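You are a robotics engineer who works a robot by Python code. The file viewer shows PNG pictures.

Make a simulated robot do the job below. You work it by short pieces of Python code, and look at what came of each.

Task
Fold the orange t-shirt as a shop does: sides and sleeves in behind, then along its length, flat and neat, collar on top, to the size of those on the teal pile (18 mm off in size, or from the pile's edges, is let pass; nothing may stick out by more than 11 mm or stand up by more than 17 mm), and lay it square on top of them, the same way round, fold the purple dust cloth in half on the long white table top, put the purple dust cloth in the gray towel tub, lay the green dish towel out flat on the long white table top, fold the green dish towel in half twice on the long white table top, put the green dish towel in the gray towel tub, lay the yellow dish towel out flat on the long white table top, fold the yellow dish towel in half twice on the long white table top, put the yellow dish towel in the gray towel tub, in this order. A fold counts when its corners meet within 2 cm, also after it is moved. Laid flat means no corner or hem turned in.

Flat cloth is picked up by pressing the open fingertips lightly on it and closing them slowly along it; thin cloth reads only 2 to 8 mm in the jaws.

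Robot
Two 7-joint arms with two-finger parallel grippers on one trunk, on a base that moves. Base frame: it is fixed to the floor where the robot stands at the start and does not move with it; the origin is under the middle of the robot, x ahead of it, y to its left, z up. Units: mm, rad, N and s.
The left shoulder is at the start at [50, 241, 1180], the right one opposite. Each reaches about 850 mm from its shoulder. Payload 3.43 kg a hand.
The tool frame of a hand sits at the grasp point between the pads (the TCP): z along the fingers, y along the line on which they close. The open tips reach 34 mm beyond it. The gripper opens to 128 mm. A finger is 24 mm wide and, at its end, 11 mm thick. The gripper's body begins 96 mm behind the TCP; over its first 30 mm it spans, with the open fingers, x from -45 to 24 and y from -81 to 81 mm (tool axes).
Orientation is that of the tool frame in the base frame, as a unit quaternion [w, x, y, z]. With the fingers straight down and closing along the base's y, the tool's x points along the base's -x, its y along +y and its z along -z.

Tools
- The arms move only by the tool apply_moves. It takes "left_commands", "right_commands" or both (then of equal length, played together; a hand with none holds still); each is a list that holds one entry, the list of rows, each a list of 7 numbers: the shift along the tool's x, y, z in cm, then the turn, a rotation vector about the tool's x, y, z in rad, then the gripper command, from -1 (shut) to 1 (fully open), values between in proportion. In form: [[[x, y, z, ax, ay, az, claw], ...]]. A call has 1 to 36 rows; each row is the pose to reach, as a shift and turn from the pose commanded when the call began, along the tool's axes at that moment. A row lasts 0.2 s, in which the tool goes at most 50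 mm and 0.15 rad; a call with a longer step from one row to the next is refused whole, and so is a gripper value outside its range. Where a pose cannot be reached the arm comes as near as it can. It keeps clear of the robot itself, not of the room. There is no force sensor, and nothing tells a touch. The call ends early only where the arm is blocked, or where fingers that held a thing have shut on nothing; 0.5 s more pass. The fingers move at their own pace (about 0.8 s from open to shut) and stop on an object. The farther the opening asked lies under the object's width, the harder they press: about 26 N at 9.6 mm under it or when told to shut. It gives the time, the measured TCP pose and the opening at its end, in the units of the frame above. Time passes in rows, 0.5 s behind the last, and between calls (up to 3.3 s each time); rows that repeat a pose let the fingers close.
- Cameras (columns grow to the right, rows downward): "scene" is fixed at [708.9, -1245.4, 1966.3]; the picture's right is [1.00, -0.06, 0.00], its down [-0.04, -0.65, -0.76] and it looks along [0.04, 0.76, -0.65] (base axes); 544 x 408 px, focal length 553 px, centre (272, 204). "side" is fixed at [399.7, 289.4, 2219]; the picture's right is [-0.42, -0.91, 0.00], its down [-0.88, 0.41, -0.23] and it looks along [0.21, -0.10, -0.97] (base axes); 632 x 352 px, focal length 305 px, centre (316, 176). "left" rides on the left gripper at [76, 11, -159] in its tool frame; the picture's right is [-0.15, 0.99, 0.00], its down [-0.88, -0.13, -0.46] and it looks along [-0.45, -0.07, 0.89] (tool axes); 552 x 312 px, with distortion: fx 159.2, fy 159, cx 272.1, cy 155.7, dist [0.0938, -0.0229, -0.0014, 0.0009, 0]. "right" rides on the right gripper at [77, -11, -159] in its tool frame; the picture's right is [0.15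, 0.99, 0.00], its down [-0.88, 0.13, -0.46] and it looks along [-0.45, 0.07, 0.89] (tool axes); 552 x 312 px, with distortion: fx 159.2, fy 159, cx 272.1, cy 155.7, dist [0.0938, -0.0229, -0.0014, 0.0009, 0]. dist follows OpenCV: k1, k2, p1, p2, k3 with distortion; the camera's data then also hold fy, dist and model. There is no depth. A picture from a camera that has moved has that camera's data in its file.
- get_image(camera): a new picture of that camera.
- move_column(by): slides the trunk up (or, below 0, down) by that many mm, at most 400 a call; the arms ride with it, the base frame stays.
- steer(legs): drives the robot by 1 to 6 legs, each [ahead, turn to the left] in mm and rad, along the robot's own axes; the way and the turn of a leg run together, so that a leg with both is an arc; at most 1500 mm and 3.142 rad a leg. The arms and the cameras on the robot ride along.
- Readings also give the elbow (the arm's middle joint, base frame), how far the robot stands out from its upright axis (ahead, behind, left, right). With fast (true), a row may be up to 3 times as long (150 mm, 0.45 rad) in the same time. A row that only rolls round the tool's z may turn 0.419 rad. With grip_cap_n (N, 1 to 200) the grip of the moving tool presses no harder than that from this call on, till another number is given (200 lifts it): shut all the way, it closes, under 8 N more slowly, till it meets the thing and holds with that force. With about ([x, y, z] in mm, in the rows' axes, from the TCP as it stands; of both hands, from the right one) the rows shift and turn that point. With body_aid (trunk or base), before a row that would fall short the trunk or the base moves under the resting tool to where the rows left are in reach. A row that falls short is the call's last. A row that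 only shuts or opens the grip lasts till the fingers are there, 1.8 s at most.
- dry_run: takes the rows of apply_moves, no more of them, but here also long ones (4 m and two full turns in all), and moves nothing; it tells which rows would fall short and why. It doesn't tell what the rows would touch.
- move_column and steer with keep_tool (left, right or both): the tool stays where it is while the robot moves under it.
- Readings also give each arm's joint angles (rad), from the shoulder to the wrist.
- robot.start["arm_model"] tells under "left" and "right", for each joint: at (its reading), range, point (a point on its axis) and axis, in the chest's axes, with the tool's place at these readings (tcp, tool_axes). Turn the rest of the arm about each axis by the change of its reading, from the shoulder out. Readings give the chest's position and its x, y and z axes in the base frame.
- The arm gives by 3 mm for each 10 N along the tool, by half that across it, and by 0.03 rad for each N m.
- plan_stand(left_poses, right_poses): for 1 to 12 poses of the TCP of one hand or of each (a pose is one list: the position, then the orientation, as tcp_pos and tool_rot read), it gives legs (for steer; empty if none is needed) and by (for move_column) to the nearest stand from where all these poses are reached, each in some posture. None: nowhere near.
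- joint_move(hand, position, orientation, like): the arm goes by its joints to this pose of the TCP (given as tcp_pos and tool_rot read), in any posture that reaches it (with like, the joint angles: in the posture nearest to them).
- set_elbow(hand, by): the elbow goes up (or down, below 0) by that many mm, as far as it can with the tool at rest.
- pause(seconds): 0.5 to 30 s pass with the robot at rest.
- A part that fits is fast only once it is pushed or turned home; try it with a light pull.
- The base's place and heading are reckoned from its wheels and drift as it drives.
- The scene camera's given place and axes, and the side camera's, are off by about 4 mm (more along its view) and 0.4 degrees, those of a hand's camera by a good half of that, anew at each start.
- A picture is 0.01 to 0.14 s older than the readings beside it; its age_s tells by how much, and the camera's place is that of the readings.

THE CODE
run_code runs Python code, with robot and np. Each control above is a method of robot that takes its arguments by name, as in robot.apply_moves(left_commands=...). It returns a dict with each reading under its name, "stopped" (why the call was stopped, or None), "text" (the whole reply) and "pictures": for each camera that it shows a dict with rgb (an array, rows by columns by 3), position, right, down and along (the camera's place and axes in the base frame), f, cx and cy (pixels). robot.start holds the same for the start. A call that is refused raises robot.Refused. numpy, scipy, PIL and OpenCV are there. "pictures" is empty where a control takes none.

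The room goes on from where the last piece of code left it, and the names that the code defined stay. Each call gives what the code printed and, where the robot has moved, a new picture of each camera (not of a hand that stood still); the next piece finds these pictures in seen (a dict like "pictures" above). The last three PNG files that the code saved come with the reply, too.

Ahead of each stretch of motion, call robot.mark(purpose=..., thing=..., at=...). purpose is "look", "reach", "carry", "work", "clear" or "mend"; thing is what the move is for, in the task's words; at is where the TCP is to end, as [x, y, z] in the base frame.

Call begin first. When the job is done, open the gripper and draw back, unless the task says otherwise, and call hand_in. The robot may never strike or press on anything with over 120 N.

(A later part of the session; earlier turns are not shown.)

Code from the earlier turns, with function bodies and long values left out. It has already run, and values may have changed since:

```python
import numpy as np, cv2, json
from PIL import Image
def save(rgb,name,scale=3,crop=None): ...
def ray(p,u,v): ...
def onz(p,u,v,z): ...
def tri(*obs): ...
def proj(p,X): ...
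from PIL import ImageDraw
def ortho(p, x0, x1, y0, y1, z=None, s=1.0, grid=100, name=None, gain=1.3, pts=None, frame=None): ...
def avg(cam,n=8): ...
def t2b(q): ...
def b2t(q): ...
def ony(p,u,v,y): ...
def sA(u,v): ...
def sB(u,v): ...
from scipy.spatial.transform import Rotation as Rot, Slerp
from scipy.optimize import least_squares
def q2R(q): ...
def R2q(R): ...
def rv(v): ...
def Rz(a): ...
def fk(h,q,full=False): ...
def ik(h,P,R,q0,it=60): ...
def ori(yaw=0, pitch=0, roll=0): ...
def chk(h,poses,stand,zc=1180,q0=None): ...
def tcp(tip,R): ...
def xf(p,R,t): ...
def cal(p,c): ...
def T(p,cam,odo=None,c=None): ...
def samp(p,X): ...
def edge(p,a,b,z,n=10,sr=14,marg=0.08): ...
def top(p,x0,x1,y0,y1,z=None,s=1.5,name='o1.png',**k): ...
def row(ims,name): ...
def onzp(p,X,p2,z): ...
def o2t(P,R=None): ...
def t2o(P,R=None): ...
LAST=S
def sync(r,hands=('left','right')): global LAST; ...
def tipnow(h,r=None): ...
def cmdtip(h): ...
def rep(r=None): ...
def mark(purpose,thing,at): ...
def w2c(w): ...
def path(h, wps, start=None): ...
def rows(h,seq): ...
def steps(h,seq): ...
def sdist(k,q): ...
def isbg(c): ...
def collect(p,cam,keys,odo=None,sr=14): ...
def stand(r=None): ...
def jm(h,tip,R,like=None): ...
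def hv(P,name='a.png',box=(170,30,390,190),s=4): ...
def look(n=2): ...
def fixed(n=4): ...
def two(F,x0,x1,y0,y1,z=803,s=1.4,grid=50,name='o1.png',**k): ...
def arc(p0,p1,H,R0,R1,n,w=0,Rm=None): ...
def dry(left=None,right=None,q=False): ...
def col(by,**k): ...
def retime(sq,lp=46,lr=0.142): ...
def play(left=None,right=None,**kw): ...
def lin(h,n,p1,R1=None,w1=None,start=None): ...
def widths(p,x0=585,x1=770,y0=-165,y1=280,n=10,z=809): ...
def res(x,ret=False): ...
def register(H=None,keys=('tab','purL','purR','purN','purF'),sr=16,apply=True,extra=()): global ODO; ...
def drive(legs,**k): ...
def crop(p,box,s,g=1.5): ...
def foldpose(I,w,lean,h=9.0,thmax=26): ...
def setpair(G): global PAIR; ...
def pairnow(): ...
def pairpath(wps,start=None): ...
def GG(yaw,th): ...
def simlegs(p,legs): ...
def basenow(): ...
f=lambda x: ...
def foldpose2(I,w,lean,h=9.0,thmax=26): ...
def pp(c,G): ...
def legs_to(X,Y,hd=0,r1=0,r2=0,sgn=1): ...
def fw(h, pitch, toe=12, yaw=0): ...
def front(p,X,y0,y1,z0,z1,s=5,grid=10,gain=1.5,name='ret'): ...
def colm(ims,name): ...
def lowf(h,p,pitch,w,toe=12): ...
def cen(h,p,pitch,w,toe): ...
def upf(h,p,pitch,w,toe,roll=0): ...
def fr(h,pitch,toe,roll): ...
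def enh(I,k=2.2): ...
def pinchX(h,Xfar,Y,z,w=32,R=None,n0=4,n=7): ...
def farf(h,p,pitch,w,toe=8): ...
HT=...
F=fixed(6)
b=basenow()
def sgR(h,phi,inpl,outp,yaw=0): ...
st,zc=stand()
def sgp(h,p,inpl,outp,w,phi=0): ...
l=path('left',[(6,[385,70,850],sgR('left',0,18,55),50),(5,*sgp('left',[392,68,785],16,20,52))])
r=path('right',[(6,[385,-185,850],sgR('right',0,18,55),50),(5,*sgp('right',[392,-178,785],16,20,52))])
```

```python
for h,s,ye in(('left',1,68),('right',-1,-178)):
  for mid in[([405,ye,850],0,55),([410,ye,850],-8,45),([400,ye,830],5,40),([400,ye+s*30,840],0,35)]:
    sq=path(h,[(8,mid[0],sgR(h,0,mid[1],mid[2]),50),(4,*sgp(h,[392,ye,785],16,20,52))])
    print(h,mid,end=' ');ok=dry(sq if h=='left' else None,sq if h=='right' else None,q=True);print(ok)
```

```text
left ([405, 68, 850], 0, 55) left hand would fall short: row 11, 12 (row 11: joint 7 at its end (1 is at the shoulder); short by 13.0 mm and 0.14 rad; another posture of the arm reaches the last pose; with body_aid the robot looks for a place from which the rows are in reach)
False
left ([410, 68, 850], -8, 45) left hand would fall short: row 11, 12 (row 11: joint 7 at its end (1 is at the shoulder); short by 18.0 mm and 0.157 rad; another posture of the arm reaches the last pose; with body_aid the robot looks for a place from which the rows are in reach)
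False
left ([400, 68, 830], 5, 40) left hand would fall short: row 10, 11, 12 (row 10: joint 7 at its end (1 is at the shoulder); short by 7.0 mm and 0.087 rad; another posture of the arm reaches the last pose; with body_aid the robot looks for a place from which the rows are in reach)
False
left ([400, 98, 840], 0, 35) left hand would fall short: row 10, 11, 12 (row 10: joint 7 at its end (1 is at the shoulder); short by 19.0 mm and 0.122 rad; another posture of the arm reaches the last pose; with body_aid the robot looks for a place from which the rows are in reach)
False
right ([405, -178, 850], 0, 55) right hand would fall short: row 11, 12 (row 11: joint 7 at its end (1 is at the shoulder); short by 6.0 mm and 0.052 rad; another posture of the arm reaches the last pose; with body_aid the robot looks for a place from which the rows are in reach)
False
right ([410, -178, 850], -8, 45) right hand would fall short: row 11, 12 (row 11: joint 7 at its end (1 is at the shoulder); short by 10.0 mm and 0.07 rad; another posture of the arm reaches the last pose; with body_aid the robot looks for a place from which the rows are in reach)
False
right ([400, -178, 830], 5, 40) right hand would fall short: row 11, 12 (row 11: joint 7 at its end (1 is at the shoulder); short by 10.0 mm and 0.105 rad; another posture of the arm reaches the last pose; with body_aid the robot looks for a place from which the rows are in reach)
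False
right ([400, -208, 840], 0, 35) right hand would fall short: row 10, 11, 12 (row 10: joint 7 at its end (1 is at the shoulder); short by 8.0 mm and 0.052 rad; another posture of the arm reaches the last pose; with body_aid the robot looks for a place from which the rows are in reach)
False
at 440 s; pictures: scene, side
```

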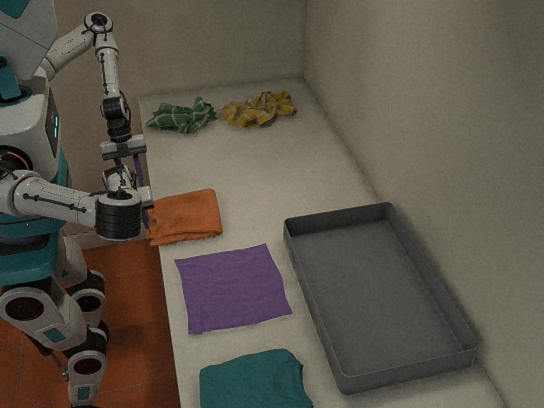

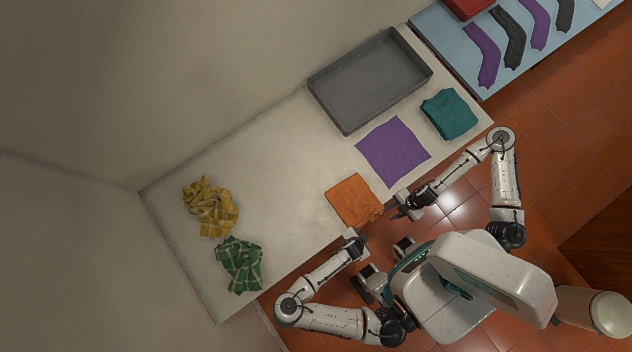

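```python
import inspect
F=fixed(4);H=look(3)
two(F,330,780,-260,160,z=815,s=1.6,name='o1.png')
row([Image.fromarray(np.clip(H[c]['rgb']*1.2,0,255).astype(np.uint8)).resize((828,468),Image.LANCZOS) for c in H],'a.png')
row([Image.fromarray(np.clip(F[c]['rgb']*1.1,0,255).astype(np.uint8)).resize((int(F[c]['rgb'].shape[1]*1.5),int(F[c]['rgb'].shape[0]*1.5)),Image.LANCZOS) for c in F],'b.png')
rep()
```

```text
t 440.0 stopped None | base [ 78. -76.] -0.3 chest z 1214.9
  left tip [380.8  20.  869.2] err [ 0.7 -0.   0.5] w 36.3 q [ 1.79  0.83 -2.21  2.4   1.2  -0.8   0.05] elb [ 347.  384. 1251.]
  right tip [ 379.5 -135.1  869.5] err [-0.5 -0.1  0.8] w 36.3 q [ 1.71  0.7  -2.1   2.37  1.18 -0.86  0.17] elb [ 373. -504. 1239.]
at 440 s; pictures: o1.png, a.png, b.png
```

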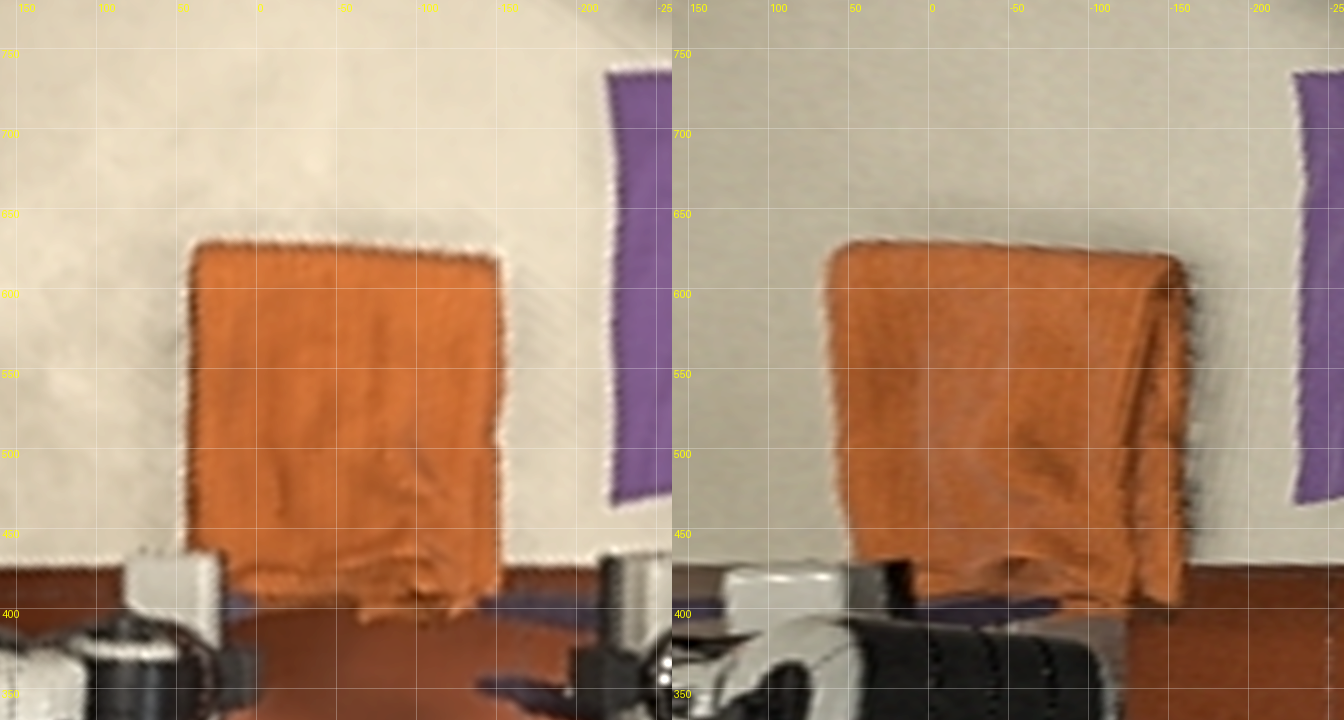

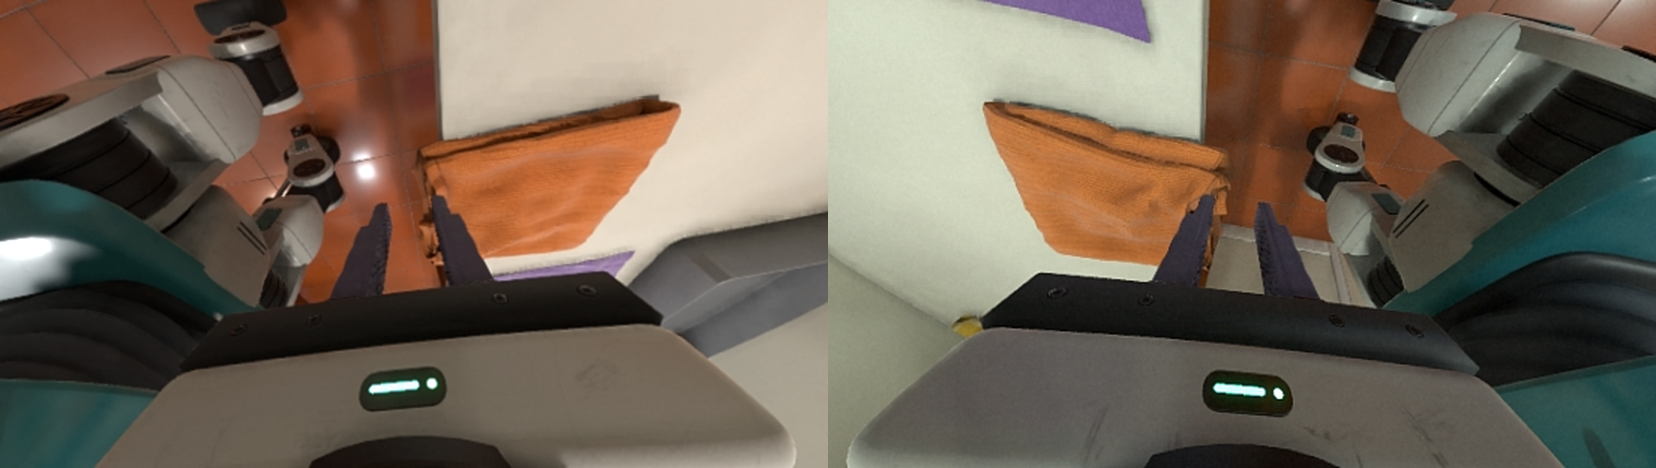

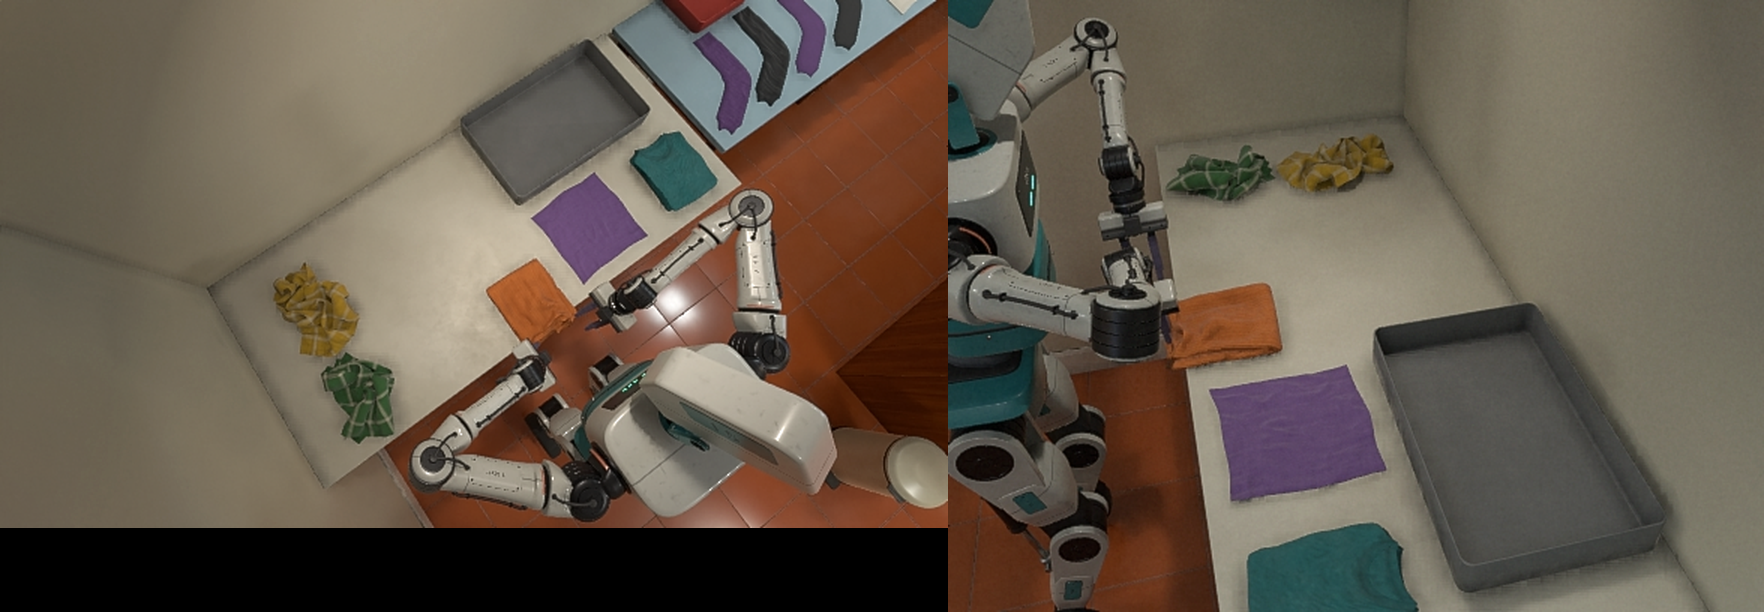

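```python
st,zc=stand();print(st,zc)
def jpath(h,q0,q1,n,w0,w1):
    st,zc=stand();Rb=Rz(np.radians(st[2]));o=np.array([st[0],st[1],zc]);out=[]
    for k in range(1,n+1):
        t=k/n;q=np.array(q0)*(1-t)+np.array(q1)*t
        P,R=fk(h,q);P=Rb@P+o;R=Rb@R
        out.append((P+34*R[:,2],R,w0+(w1-w0)*t))
    return out
PRE={'left':sgp('left',(392,68,785),16,20,52),'right':sgp('right',(392,-178,785),16,20,52)}
QP={}
for h in PRE:
    q0=LAST[h+'_joint angles']
    for s in ([1.2,1.2,-2.0,2.1,0,0.3,-1.0],[0.68,1.15,-1.68,1.9,0.21,0.4,-1.2],[1.6,1.0,-2.2,2.1,0,0.3,-1.0]):
        QP[h]=chk(h,[(tcp(PRE[h][0],PRE[h][1]),PRE[h][1])],st,zc,s)[0]
    for p,R,w in jpath(h,q0,QP[h],10,36,52): print(p.round(),R[:,2].round(2),R[:,0].round(2))
```

```text
(np.float64(77.95513576865743), np.float64(-74.72870598381212), np.float64(-0.288364334958219)) 1214.9
left [383.  90. 821.] err 0.0 0.0 q [ 0.73  1.27 -1.8   1.88  0.28  0.55 -1.31] elb [ 201.  456. 1129.]
left [383.  90. 821.] err 0.0 0.0 q [ 0.63  1.27 -1.68  1.88  0.21  0.54 -1.25] elb [ 193.  457. 1125.]
left [383.  90. 821.] err 0.1 0.0 q [ 0.85  1.26 -1.95  1.88  0.37  0.56 -1.38] elb [ 211.  455. 1135.]
[399.  -4. 865.] [ 0.1  -0.47 -0.88] [ 0.15  0.88 -0.45]
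[417. -20. 862.] [ 0.14 -0.57 -0.81] [ 0.27  0.81 -0.53]
[432. -28. 859.] [ 0.18 -0.66 -0.73] [ 0.39  0.73 -0.56]
[444. -29. 855.] [ 0.22 -0.72 -0.66] [ 0.52  0.66 -0.55]
[452. -24. 850.] [ 0.26 -0.77 -0.59] [ 0.63  0.59 -0.5 ]
[454. -14. 843.] [ 0.29 -0.81 -0.52] [ 0.74  0.53 -0.42]
[449.   1. 835.] [ 0.3  -0.84 -0.46] [ 0.83  0.47 -0.31]
[437.  18. 827.] [ 0.31 -0.86 -0.41] [ 0.9   0.41 -0.18]
[418.  38. 818.] [ 0.3  -0.88 -0.36] [ 0.94  0.34 -0.04]
[392.  59. 809.] [ 0.28 -0.9  -0.33] [0.96 0.26 0.09]
right [ 383. -200.  821.] err 0.0 0.0 q [ 0.67  1.19 -1.73  1.92  0.3   0.42 -1.33] elb [ 206. -597. 1108.]
right [ 383. -200.  821.] err 0.0 0.0 q [ 0.61  1.19 -1.65  1.92  0.23  0.42 -1.27] elb [ 200. -597. 1105.]
right [ 383. -200.  821.] err 0.0 0.0 q [ 0.74  1.18 -1.81  1.92  0.37  0.43 -1.39] elb [ 213. -596. 1112.]
[ 392. -109.  866.] [ 0.08  0.47 -0.88] [ 0.15 -0.88 -0.46]
[406. -91. 864.] [ 0.11  0.58 -0.81] [ 0.27 -0.8  -0.54]
[420. -81. 862.] [ 0.14  0.67 -0.73] [ 0.39 -0.72 -0.58]
[431. -79. 859.] [ 0.18  0.74 -0.65] [ 0.51 -0.64 -0.58]
[439. -84. 854.] [ 0.21  0.79 -0.58] [ 0.63 -0.57 -0.53]
[443. -94. 847.] [ 0.25  0.82 -0.51] [ 0.74 -0.5  -0.45]
[ 440. -109.  839.] [ 0.27  0.85 -0.45] [ 0.83 -0.45 -0.34]
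[ 431. -127.  829.] [ 0.29  0.87 -0.4 ] [ 0.9  -0.39 -0.2 ]
[ 415. -147.  819.] [ 0.29  0.89 -0.36] [ 0.94 -0.33 -0.06]
[ 392. -169.  809.] [ 0.28  0.9  -0.33] [ 0.96 -0.26  0.09]
at 440 s; pictures: none, as the robot has not moved
```

```python
def wpath(h,ptips,qA,qB,w0,w1,ease=lambda t:t):
    st,zc=stand();Rb=Rz(np.radians(st[2]));o=np.array([st[0],st[1],zc]);out=[];q=np.array(qA,float);n=len(ptips);qs=[]
    for k,p in enumerate(ptips):
        t=ease((k+1)/n);qq=np.array(qA)*(1-t)+np.array(qB)*t
        def f(x):
            z=qq.copy();z[[0,1,3]]=x;P,R=fk(h,z);return Rb@(P+34*R[:,2])+o-p
        x=least_squares(f,q[[0,1,3]]).x;q=qq.copy();q[[0,1,3]]=x
        R=Rb@fk(h,q)[1];out.append((np.array(p),R,w0+(w1-w0)*t));qs.append(q)
    return out,qs
def flipseq(h,start):
    s=1 if h=='left' else -1;Yc=-55
    g=sgp(h,(410,Yc+s*61,783),16,20,52)
    return path(h,[(2,)+g,(2,(410,Yc+s*61,812),None,0),(4,(440,Yc+s*61,930),sgR(h,35,15,12),0),(6,(480,Yc+s*61,1090),sgR(h,90,15,0),0)],start=start)
for h in PRE:
    s=1 if h=='left' else -1
    for j3 in(-1.6,-1.8,-2.0,-2.2):
        qb=chk(h,[],st,zc);q=np.array(QP[h]);
        Rb=Rz(np.radians(st[2]));o=np.array([st[0],st[1],zc]);Pt=Rb.T@(tcp(PRE[h][0],PRE[h][1])-o);Rt=Rb.T@PRE[h][1]
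        def f(x):
            z=np.r_[x[:2],j3,x[2:]];P,R=fk(h,z);return np.r_[(P-Pt)/300,Rot.from_matrix(R@Rt.T).as_rotvec()]
        x=least_squares(f,np.r_[q[:2],q[3:]]).x;qb=np.r_[x[:2],j3,x[2:]]
        p0=cmdtip(h)[0];pts=[x[0] for x in path(h,[(6,(388,-55+s*120,865),None,None),(6,PRE[h][0],None,None)])]
        sq,qs=wpath(h,pts,LAST[h+'_joint angles'],qb,36,52)
        sq=sq+flipseq(h,sq[-1])
        print(h,j3,qb.round(2),len(sq));dry(**{h:sq})
```

```text
left -1.6 [ 0.56  1.28 -1.6   1.88  0.16  0.54 -1.21] 26
left steps (np.float64(39.2), 0.214) every row is in reach
left -1.8 [ 0.73  1.27 -1.8   1.88  0.28  0.55 -1.3 ] 26
left steps (np.float64(39.2), 0.214) every row is in reach
left -2.0 [ 0.9   1.25 -2.    1.88  0.4   0.57 -1.4 ] 26
left steps (np.float64(39.2), 0.214) every row is in reach
left -2.2 [ 1.06  1.22 -2.2   1.88  0.54  0.59 -1.51] 26
left steps (np.float64(39.2), 0.214) every row is in reach
right -1.6 [ 0.57  1.19 -1.6   1.92  0.18  0.41 -1.23] 26
right steps (np.float64(39.2), 0.214) every row is in reach
right -1.8 [ 0.73  1.19 -1.8   1.92  0.36  0.43 -1.38] 26
right steps (np.float64(39.2), 0.214) every row is in reach
right -2.0 [ 0.9   1.16 -2.    1.92  0.54  0.46 -1.53] 26
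right steps (np.float64(39.2), 0.214) every row is in reach
right -2.2 [ 1.06  1.12 -2.2   1.92  0.71  0.51 -1.66] 26
right steps (np.float64(39.2), 0.214) every row is in reach
at 440 s; pictures: scene, side
```

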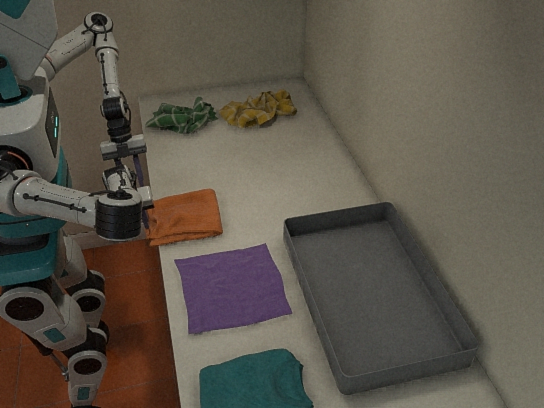

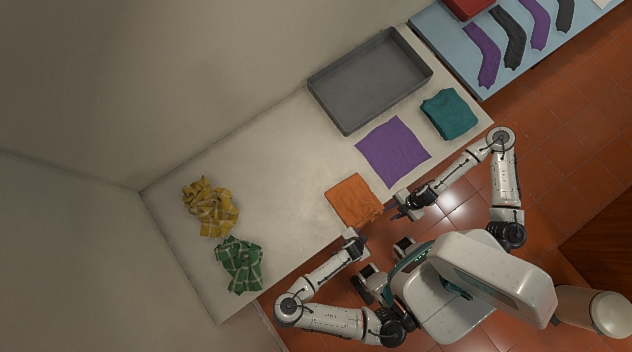

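```python
def hpts(h,p,R,w):
    c=p-34*R[:,2];pts=[]
    for s in(-1,1):
        for x in(-12,12):
            for y,z in((w/2,34),(w/2+11,34),(w/2+16,10),(w/2+25,-40),(w/2+30,-96)): pts.append([x,s*y,z])
        for x in(-45,24):
            for z in(-96,-126): pts.append([x,s*81,z])
        for z in(-140,-185):
            for x in (50,100): pts.append([x,s*48,z])
        for x in(-45,45): pts.append([x,s*45,-230])
    return c+np.array(pts)@R.T
def boxd(P,lo,hi):
    d=np.maximum(np.maximum(np.array(lo)-P,P-np.array(hi)),0);ins=np.minimum(P-np.array(lo),np.array(hi)-P).min(1)
    return np.where(ins>0,-ins,np.linalg.norm(d,axis=1)).min()
TAB=((424,-864,775),(1140,745,800.5))
SQ={}
for h in PRE:
    s=1 if h=='left' else -1;j3=-1.9
    q=np.array(QP[h]);Rb=Rz(np.radians(st[2]));o=np.array([st[0],st[1],zc]);Pt=Rb.T@(tcp(PRE[h][0],PRE[h][1])-o);Rt=Rb.T@PRE[h][1]
    def f(x):
        z=np.r_[x[:2],j3,x[2:]];P,R=fk(h,z);return np.r_[(P-Pt)/300,Rot.from_matrix(R@Rt.T).as_rotvec()]
    x=least_squares(f,np.r_[q[:2],q[3:]]).x;qb=np.r_[x[:2],j3,x[2:]]
    pts=[x[0] for x in path(h,[(6,(385,-55+s*125,865),None,None),(7,PRE[h][0],None,None)])]
    sq,qs=wpath(h,pts,LAST[h+'_joint angles'],qb,36,52);sq[-1]=PRE[h];SQ[h]=sq
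    print(h,[(round(boxd(hpts(h,*x),*TAB)),round(boxd(hpts(h,*x),(388,-157,790),(630,47,835)))) for x in sq])
    s2=sq+flipseq(h,sq[-1]);print([round(boxd(hpts(h,*x),*TAB)) for x in s2[13:]])
    s2=s2+path(h,[(4,(533,-76+s*61,990),sgR(h,130,15,-10),0),(5,(605,-76+s*61,850),sgR(h,180,12,-28),0)],start=s2[-1])
    print(len(s2));dry(**{h:s2})
    print([round(boxd(hpts(h,*x),*TAB)) for x in s2[-5:]])
```

```text
left [(66, 29), (66, 29), (66, 31), (67, 35), (68, 37), (69, 38), (66, 36), (56, 30), (46, 28), (37, 20), (31, 9), (26, 3), (20, 6)]
[11, 2, 2, 3, 17, 34, 64, 94, 116, 144, 175, 206, 229, 238]
36
left steps (np.float64(40.7), 0.24) every row is in reach
[129, 97, 68, 45, 33]
right [(67, 30), (66, 29), (66, 31), (67, 36), (68, 39), (69, 39), (65, 37), (56, 32), (46, 28), (37, 19), (31, 9), (26, 3), (20, 6)]
[11, 2, 2, 3, 17, 34, 64, 94, 116, 144, 175, 206, 229, 238]
36
right steps (np.float64(40.7), 0.24) every row is in reach
[129, 97, 68, 45, 33]
at 440 s; pictures: scene, side
```

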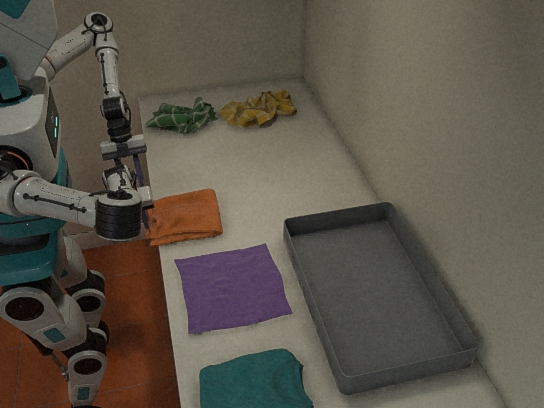

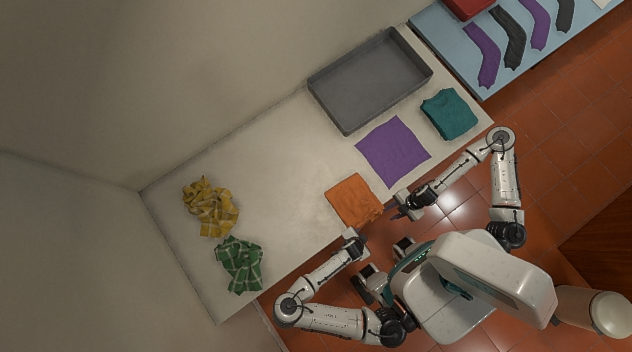

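```python
mark('reach','orange t-shirt',PRE['left'][0])
r=play(SQ['left'],SQ['right'])
H=look(3)
row([Image.fromarray(np.clip(H[c]['rgb']*1.25,0,255).astype(np.uint8)).crop((160,0,390,200)).resize((920,800),Image.LANCZOS) for c in H],'a.png')
```

```text
t 443.6 stopped None | base [ 78. -76.] -0.3 chest z 1215.3
  left tip [391.9  59.3 809.8] err [-0.1  0.2  0.4] w 52.4 q [ 0.72  1.27 -1.78  1.87  0.26  0.55 -1.28] elb [ 200.  456. 1129.]
  right tip [ 391.2 -169.6  809.7] err [-0.8 -0.5  0.3] w 51.1 q [ 0.55  1.2  -1.58  1.93  0.18  0.4  -1.23] elb [ 194. -597. 1103.]
at 444 s; pictures: scene, right, left, side, a.png
```

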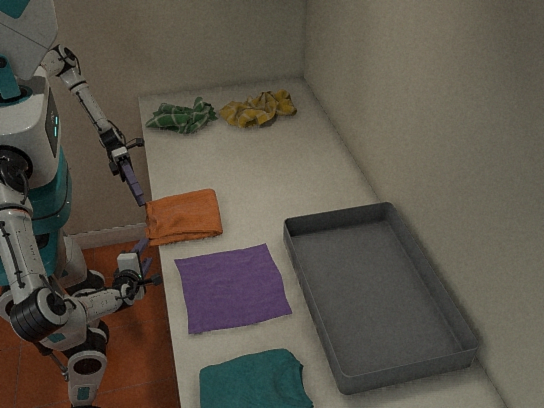

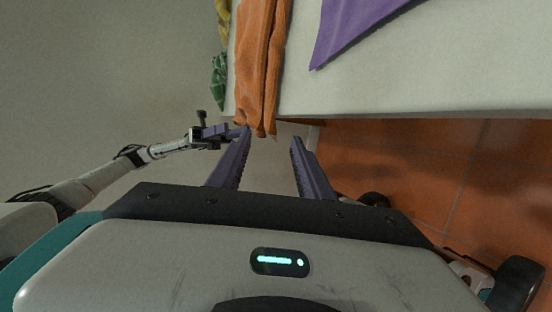

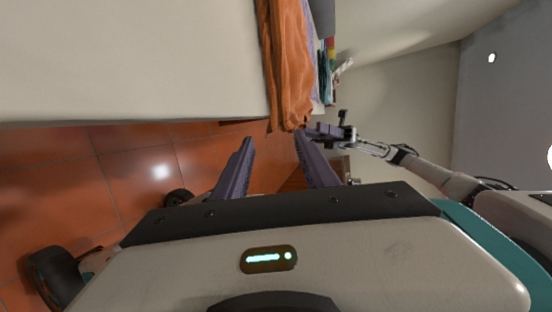

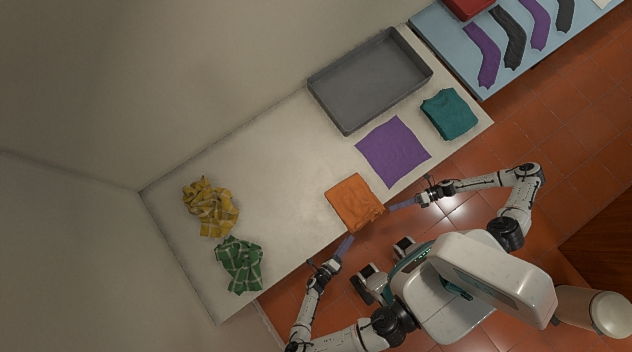

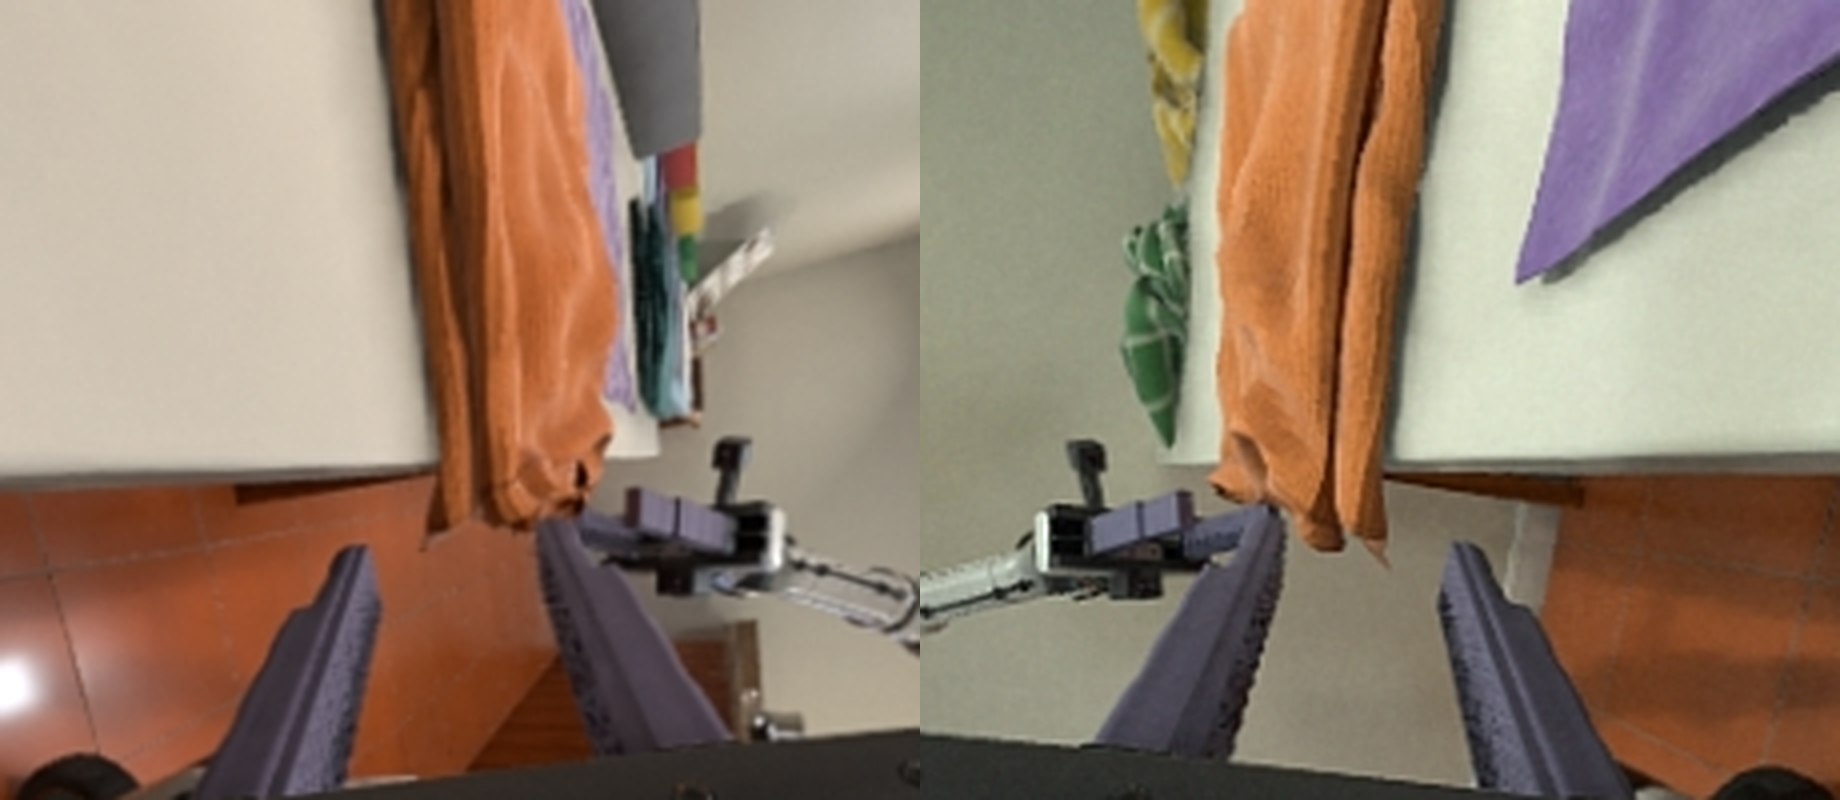

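```python
def sidev(p,Y,x0,x1,z0,z1,s=6,grid=10,gain=1.4,name='ret'):
    xs=np.arange(x0,x1,1/s);zs=np.arange(z1,z0,-1/s);X,Z=np.meshgrid(xs,zs)
    u,v=proj(p,np.stack([X,np.full_like(X,Y),Z],-1))
    im=cv2.remap(p['rgb'],(u-0.5).astype(np.float32),(v-0.5).astype(np.float32),cv2.INTER_CUBIC)
    im=(255*np.clip(im/255.*gain,0,1)**0.8).astype(np.uint8);I=Image.fromarray(im);d=ImageDraw.Draw(I,'RGBA')
    for z in np.arange(np.ceil(z0/grid)*grid,z1,grid): d.line([(0,(z1-z)*s),(I.width,(z1-z)*s)],fill=(255,255,255,50));d.text((2,(z1-z)*s),str(int(z)),fill=(255,255,0,255))
    for x in np.arange(np.ceil(x0/grid)*grid,x1,grid): d.line([((x-x0)*s,0),((x-x0)*s,I.height)],fill=(255,255,255,50));d.text(((x-x0)*s+2,2),str(int(x)),fill=(255,255,0,255))
    if name!='ret': I.save(name)
    return I
PL=T(H['left'],'left');PR=T(H['right'],'right')
print(PL['position'],PR['position'])
colm([row_ for row_ in [sidev(PL,40,370,560,770,850),sidev(PR,-150,370,560,770,850)]],'a.png')
for P in(PL,PR):
    print([onz(P,u,v,800.5).round(1) for u,v in ([(200,120),(265,116.3)] if P is PL else [(285,114.3),(380,111.5)])])
```

```text
[413.432 252.842 890.089] [ 410.287 -361.149  891.004]
[array([423. , 164.3, 800.5]), array([425. ,  54.8, 800.5])]
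[array([ 425.9, -180.8,  800.5]), array([ 425.6, -296.1,  800.5])]
at 444 s; pictures: a.png
```

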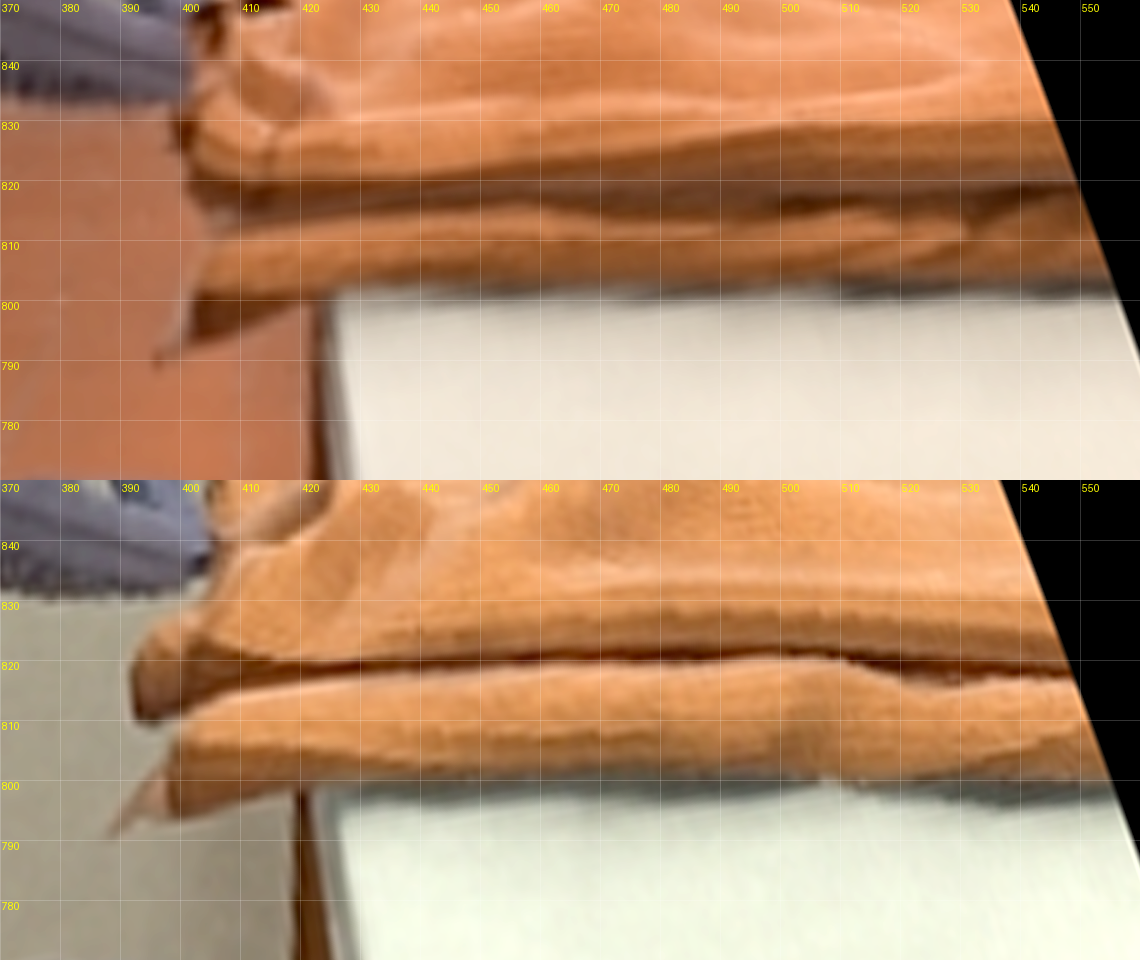

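```python
YC=-55;S={}
for h in('left','right'):
    s=1 if h=='left' else -1
    S[h]=path(h,[(3,)+sgp(h,(404,YC+s*112,774),12,20,80),(5,)+sgp(h,(411,YC+s*56,768),9,20,80)])
    print([round(boxd(hpts(h,*x),*TAB)) for x in S[h]])
mark('reach','orange t-shirt',S['left'][-1][0])
r=play(S['left'],S['right'])
H=look(3)
row([Image.fromarray(np.clip(H[c]['rgb']*1.25,0,255).astype(np.uint8)).crop((160,0,390,200)).resize((920,800),Image.LANCZOS) for c in H],'a.png')
```

```text
[18, 12, 8, 6, 5, 5, 6, 6]
[18, 12, 8, 6, 5, 5, 6, 6]
t 445.7 stopped None | base [ 78. -76.] -0.3 chest z 1215.3
  left tip [411.7 -12.5 806.2] err [0.7 0.2 0.6] w 80.2 q [ 0.84  1.06 -1.83  1.82  0.13  0.45 -1.05] elb [ 252.  427. 1100.]
  right tip [410.8 -97.9 805.9] err [-0.2 -0.6  0.4] w 80.1 q [ 0.78  0.97 -1.74  1.85  0.01  0.33 -0.95] elb [ 258. -562. 1078.]
at 446 s; pictures: scene, right, left, side, a.png
```

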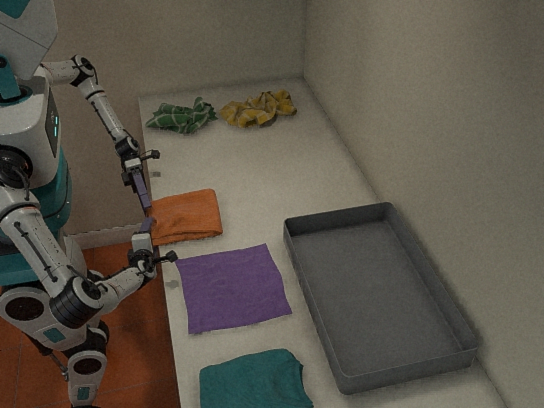

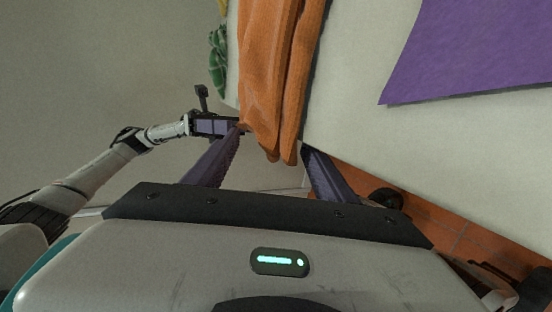

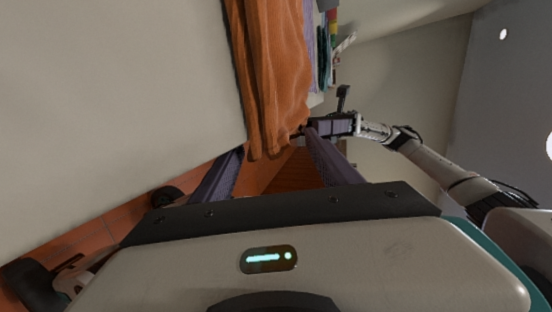

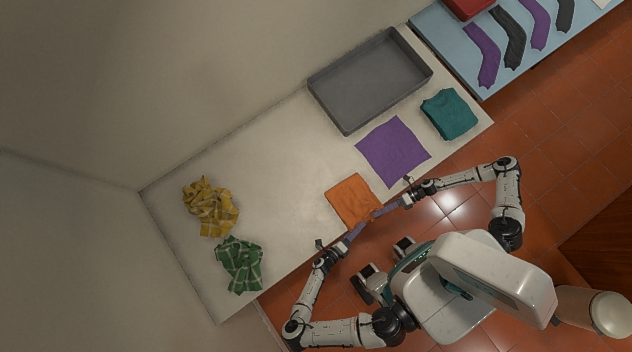

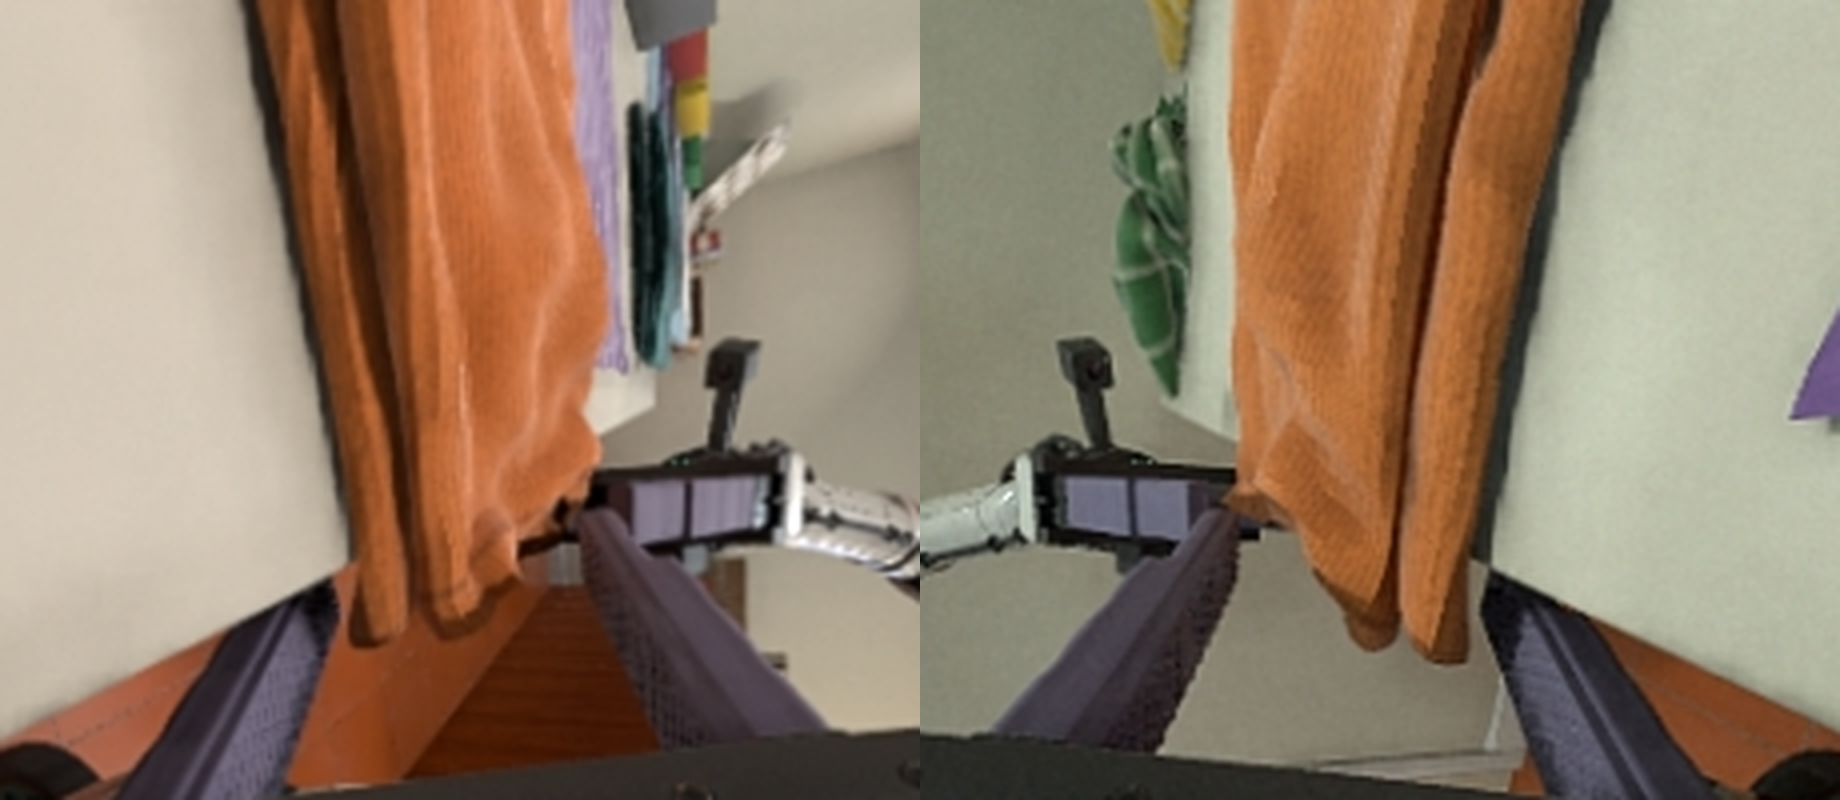

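```python
S={}
for h in('left','right'):
    s=1 if h=='left' else -1
    S[h]=path(h,[(1,(411,YC+s*46,807),None,62),(1,(411,YC+s*50,809),None,42),(1,(411,YC+s*54,811),None,0),(2,(411,YC+s*56,813),None,0),(1,None,None,0)])
mark('reach','orange t-shirt',S['left'][-1][0])
r=play(S['left'],S['right'])
H=look(3)
row([Image.fromarray(np.clip(H[c]['rgb']*1.25,0,255).astype(np.uint8)).crop((160,0,390,200)).resize((920,800),Image.LANCZOS) for c in H],'a.png')
```

```text
t 447.5 stopped None | base [ 78. -76.] -0.3 chest z 1215.3
  left tip [411.9   1.1 813. ] err [ 0.9  0.1 -0. ] w 7.0 q [ 0.88  1.1  -1.84  1.83  0.1   0.48 -1.02] elb [ 247.  433. 1110.]
  right tip [ 410.6 -111.3  813.5] err [-0.4 -0.3  0.5] w 6.1 q [ 0.81  1.02 -1.75  1.87  0.    0.36 -0.93] elb [ 253. -570. 1089.]
at 448 s; pictures: scene, right, left, side, a.png
```

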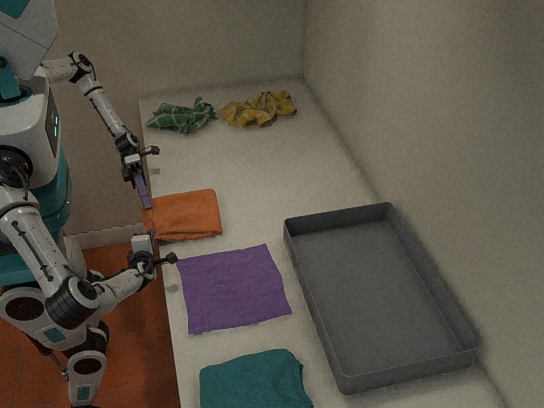

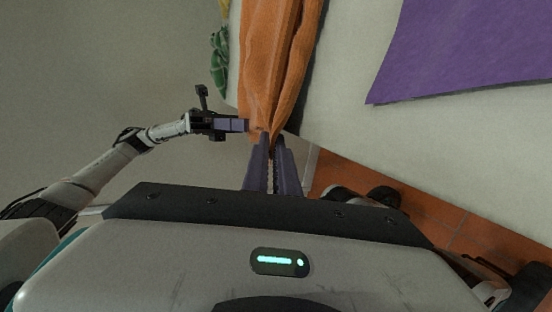

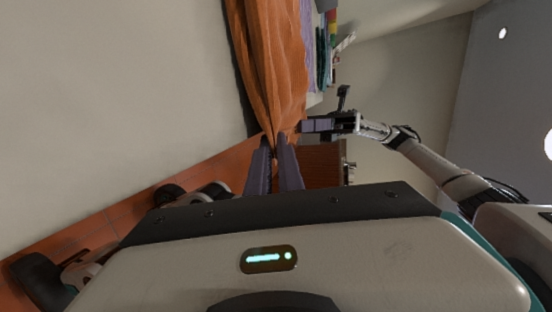

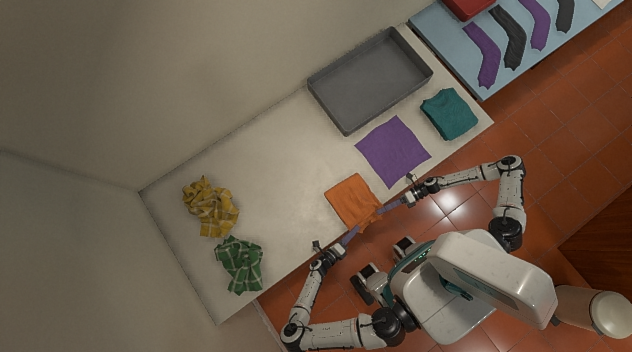

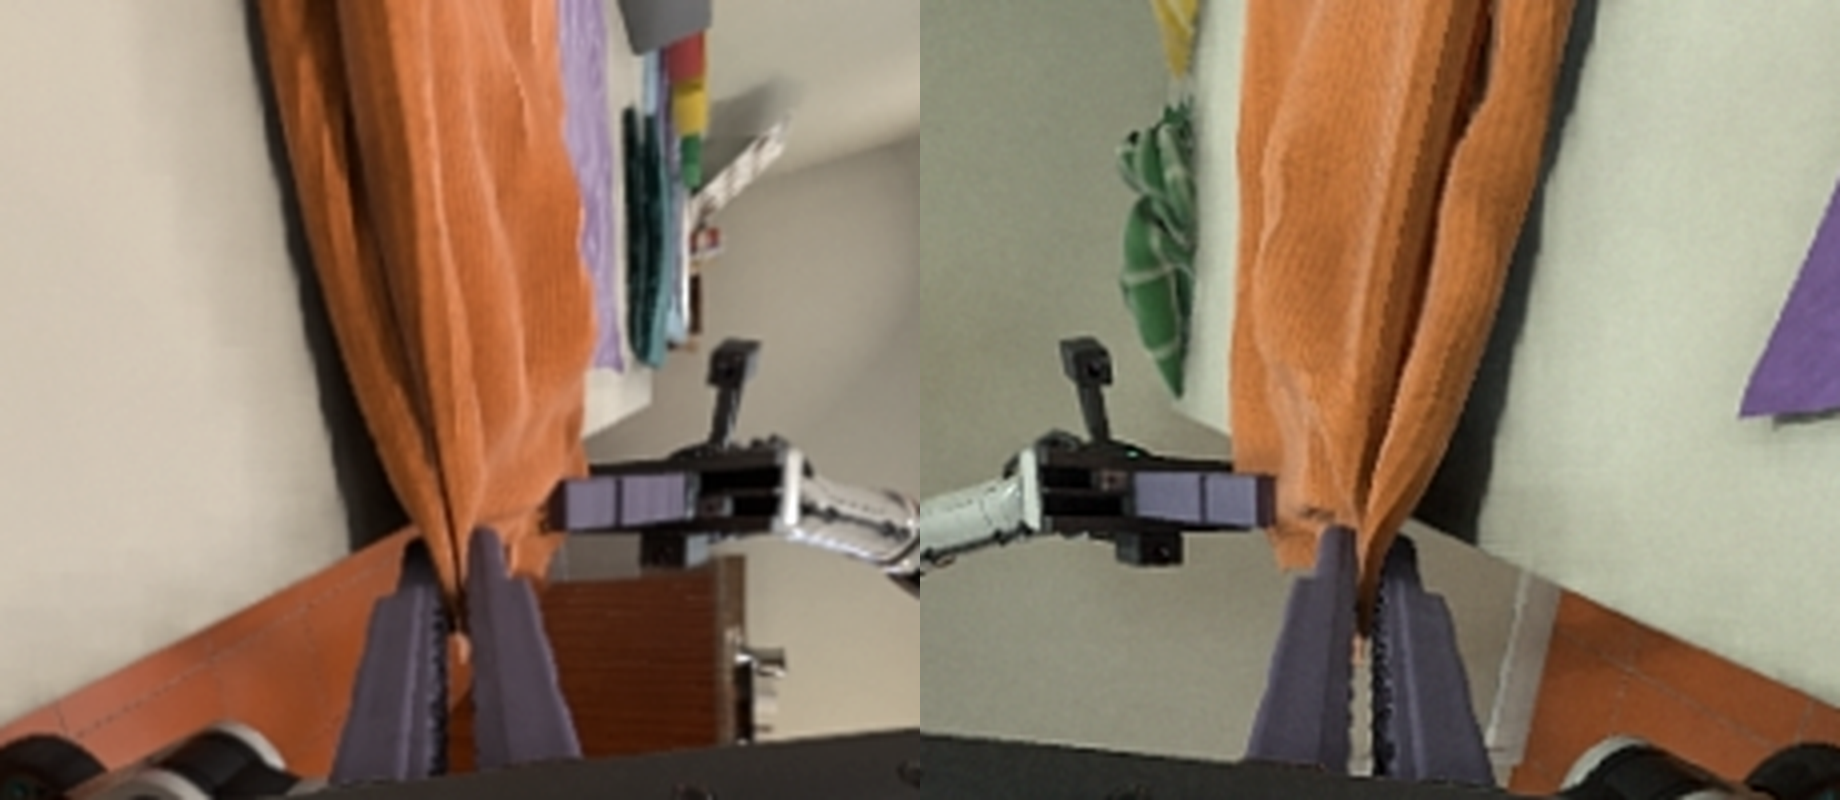

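```python
S={}
for h in('left','right'):
    s=1 if h=='left' else -1
    S[h]=path(h,[(5,(428,YC+s*56.5,915),sgR(h,35,9,12),0),(5,(438,YC+s*57,1020),sgR(h,72,9,4),0),(4,(432,YC+s*57,1090),sgR(h,90,9,0),0)])
mark('carry','orange t-shirt',S['left'][-1][0])
r=play(S['left'],S['right'])
H=look(2);F=fixed(2)
row([Image.fromarray(np.clip(H[c]['rgb']*1.25,0,255).astype(np.uint8)).crop((130,0,420,220)).resize((870,660),Image.LANCZOS) for c in H],'a.png')
crop(F['scene'],(100,80,260,260),4).save('b.png')
L=legs_to(165,-703,0,0,80);print(L);print([ (np.round(p[:2]),round(np.degrees(p[2]))) for p in simlegs(basenow(),L)][::6])
```

```text
t 451.0 stopped None | base [ 78. -76.] -0.3 chest z 1215.1
  left tip [ 432.8    2.  1090.3] err [ 0.8 -0.   0.3] w 6.9 q [ 1.79  1.32 -2.12  2.13 -0.03  0.75  1.28] elb [ 223.  462. 1225.]
  right tip [ 432.3 -112.  1090.3] err [0.3 0.  0.3] w 5.8 q [ 1.83  1.18 -2.17  2.16  0.11  0.62  1.18] elb [ 256. -598. 1238.]
[[np.float64(0.0), np.float64(-1.5524522752673555)], [np.float64(548.0058508046749), 0], [np.float64(124.59881458861602), np.float64(1.5574851823577003)]]
[(array([ 78., -76.]), -89)]
at 453 s; pictures: scene, right, left, side, a.png, b.png
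```

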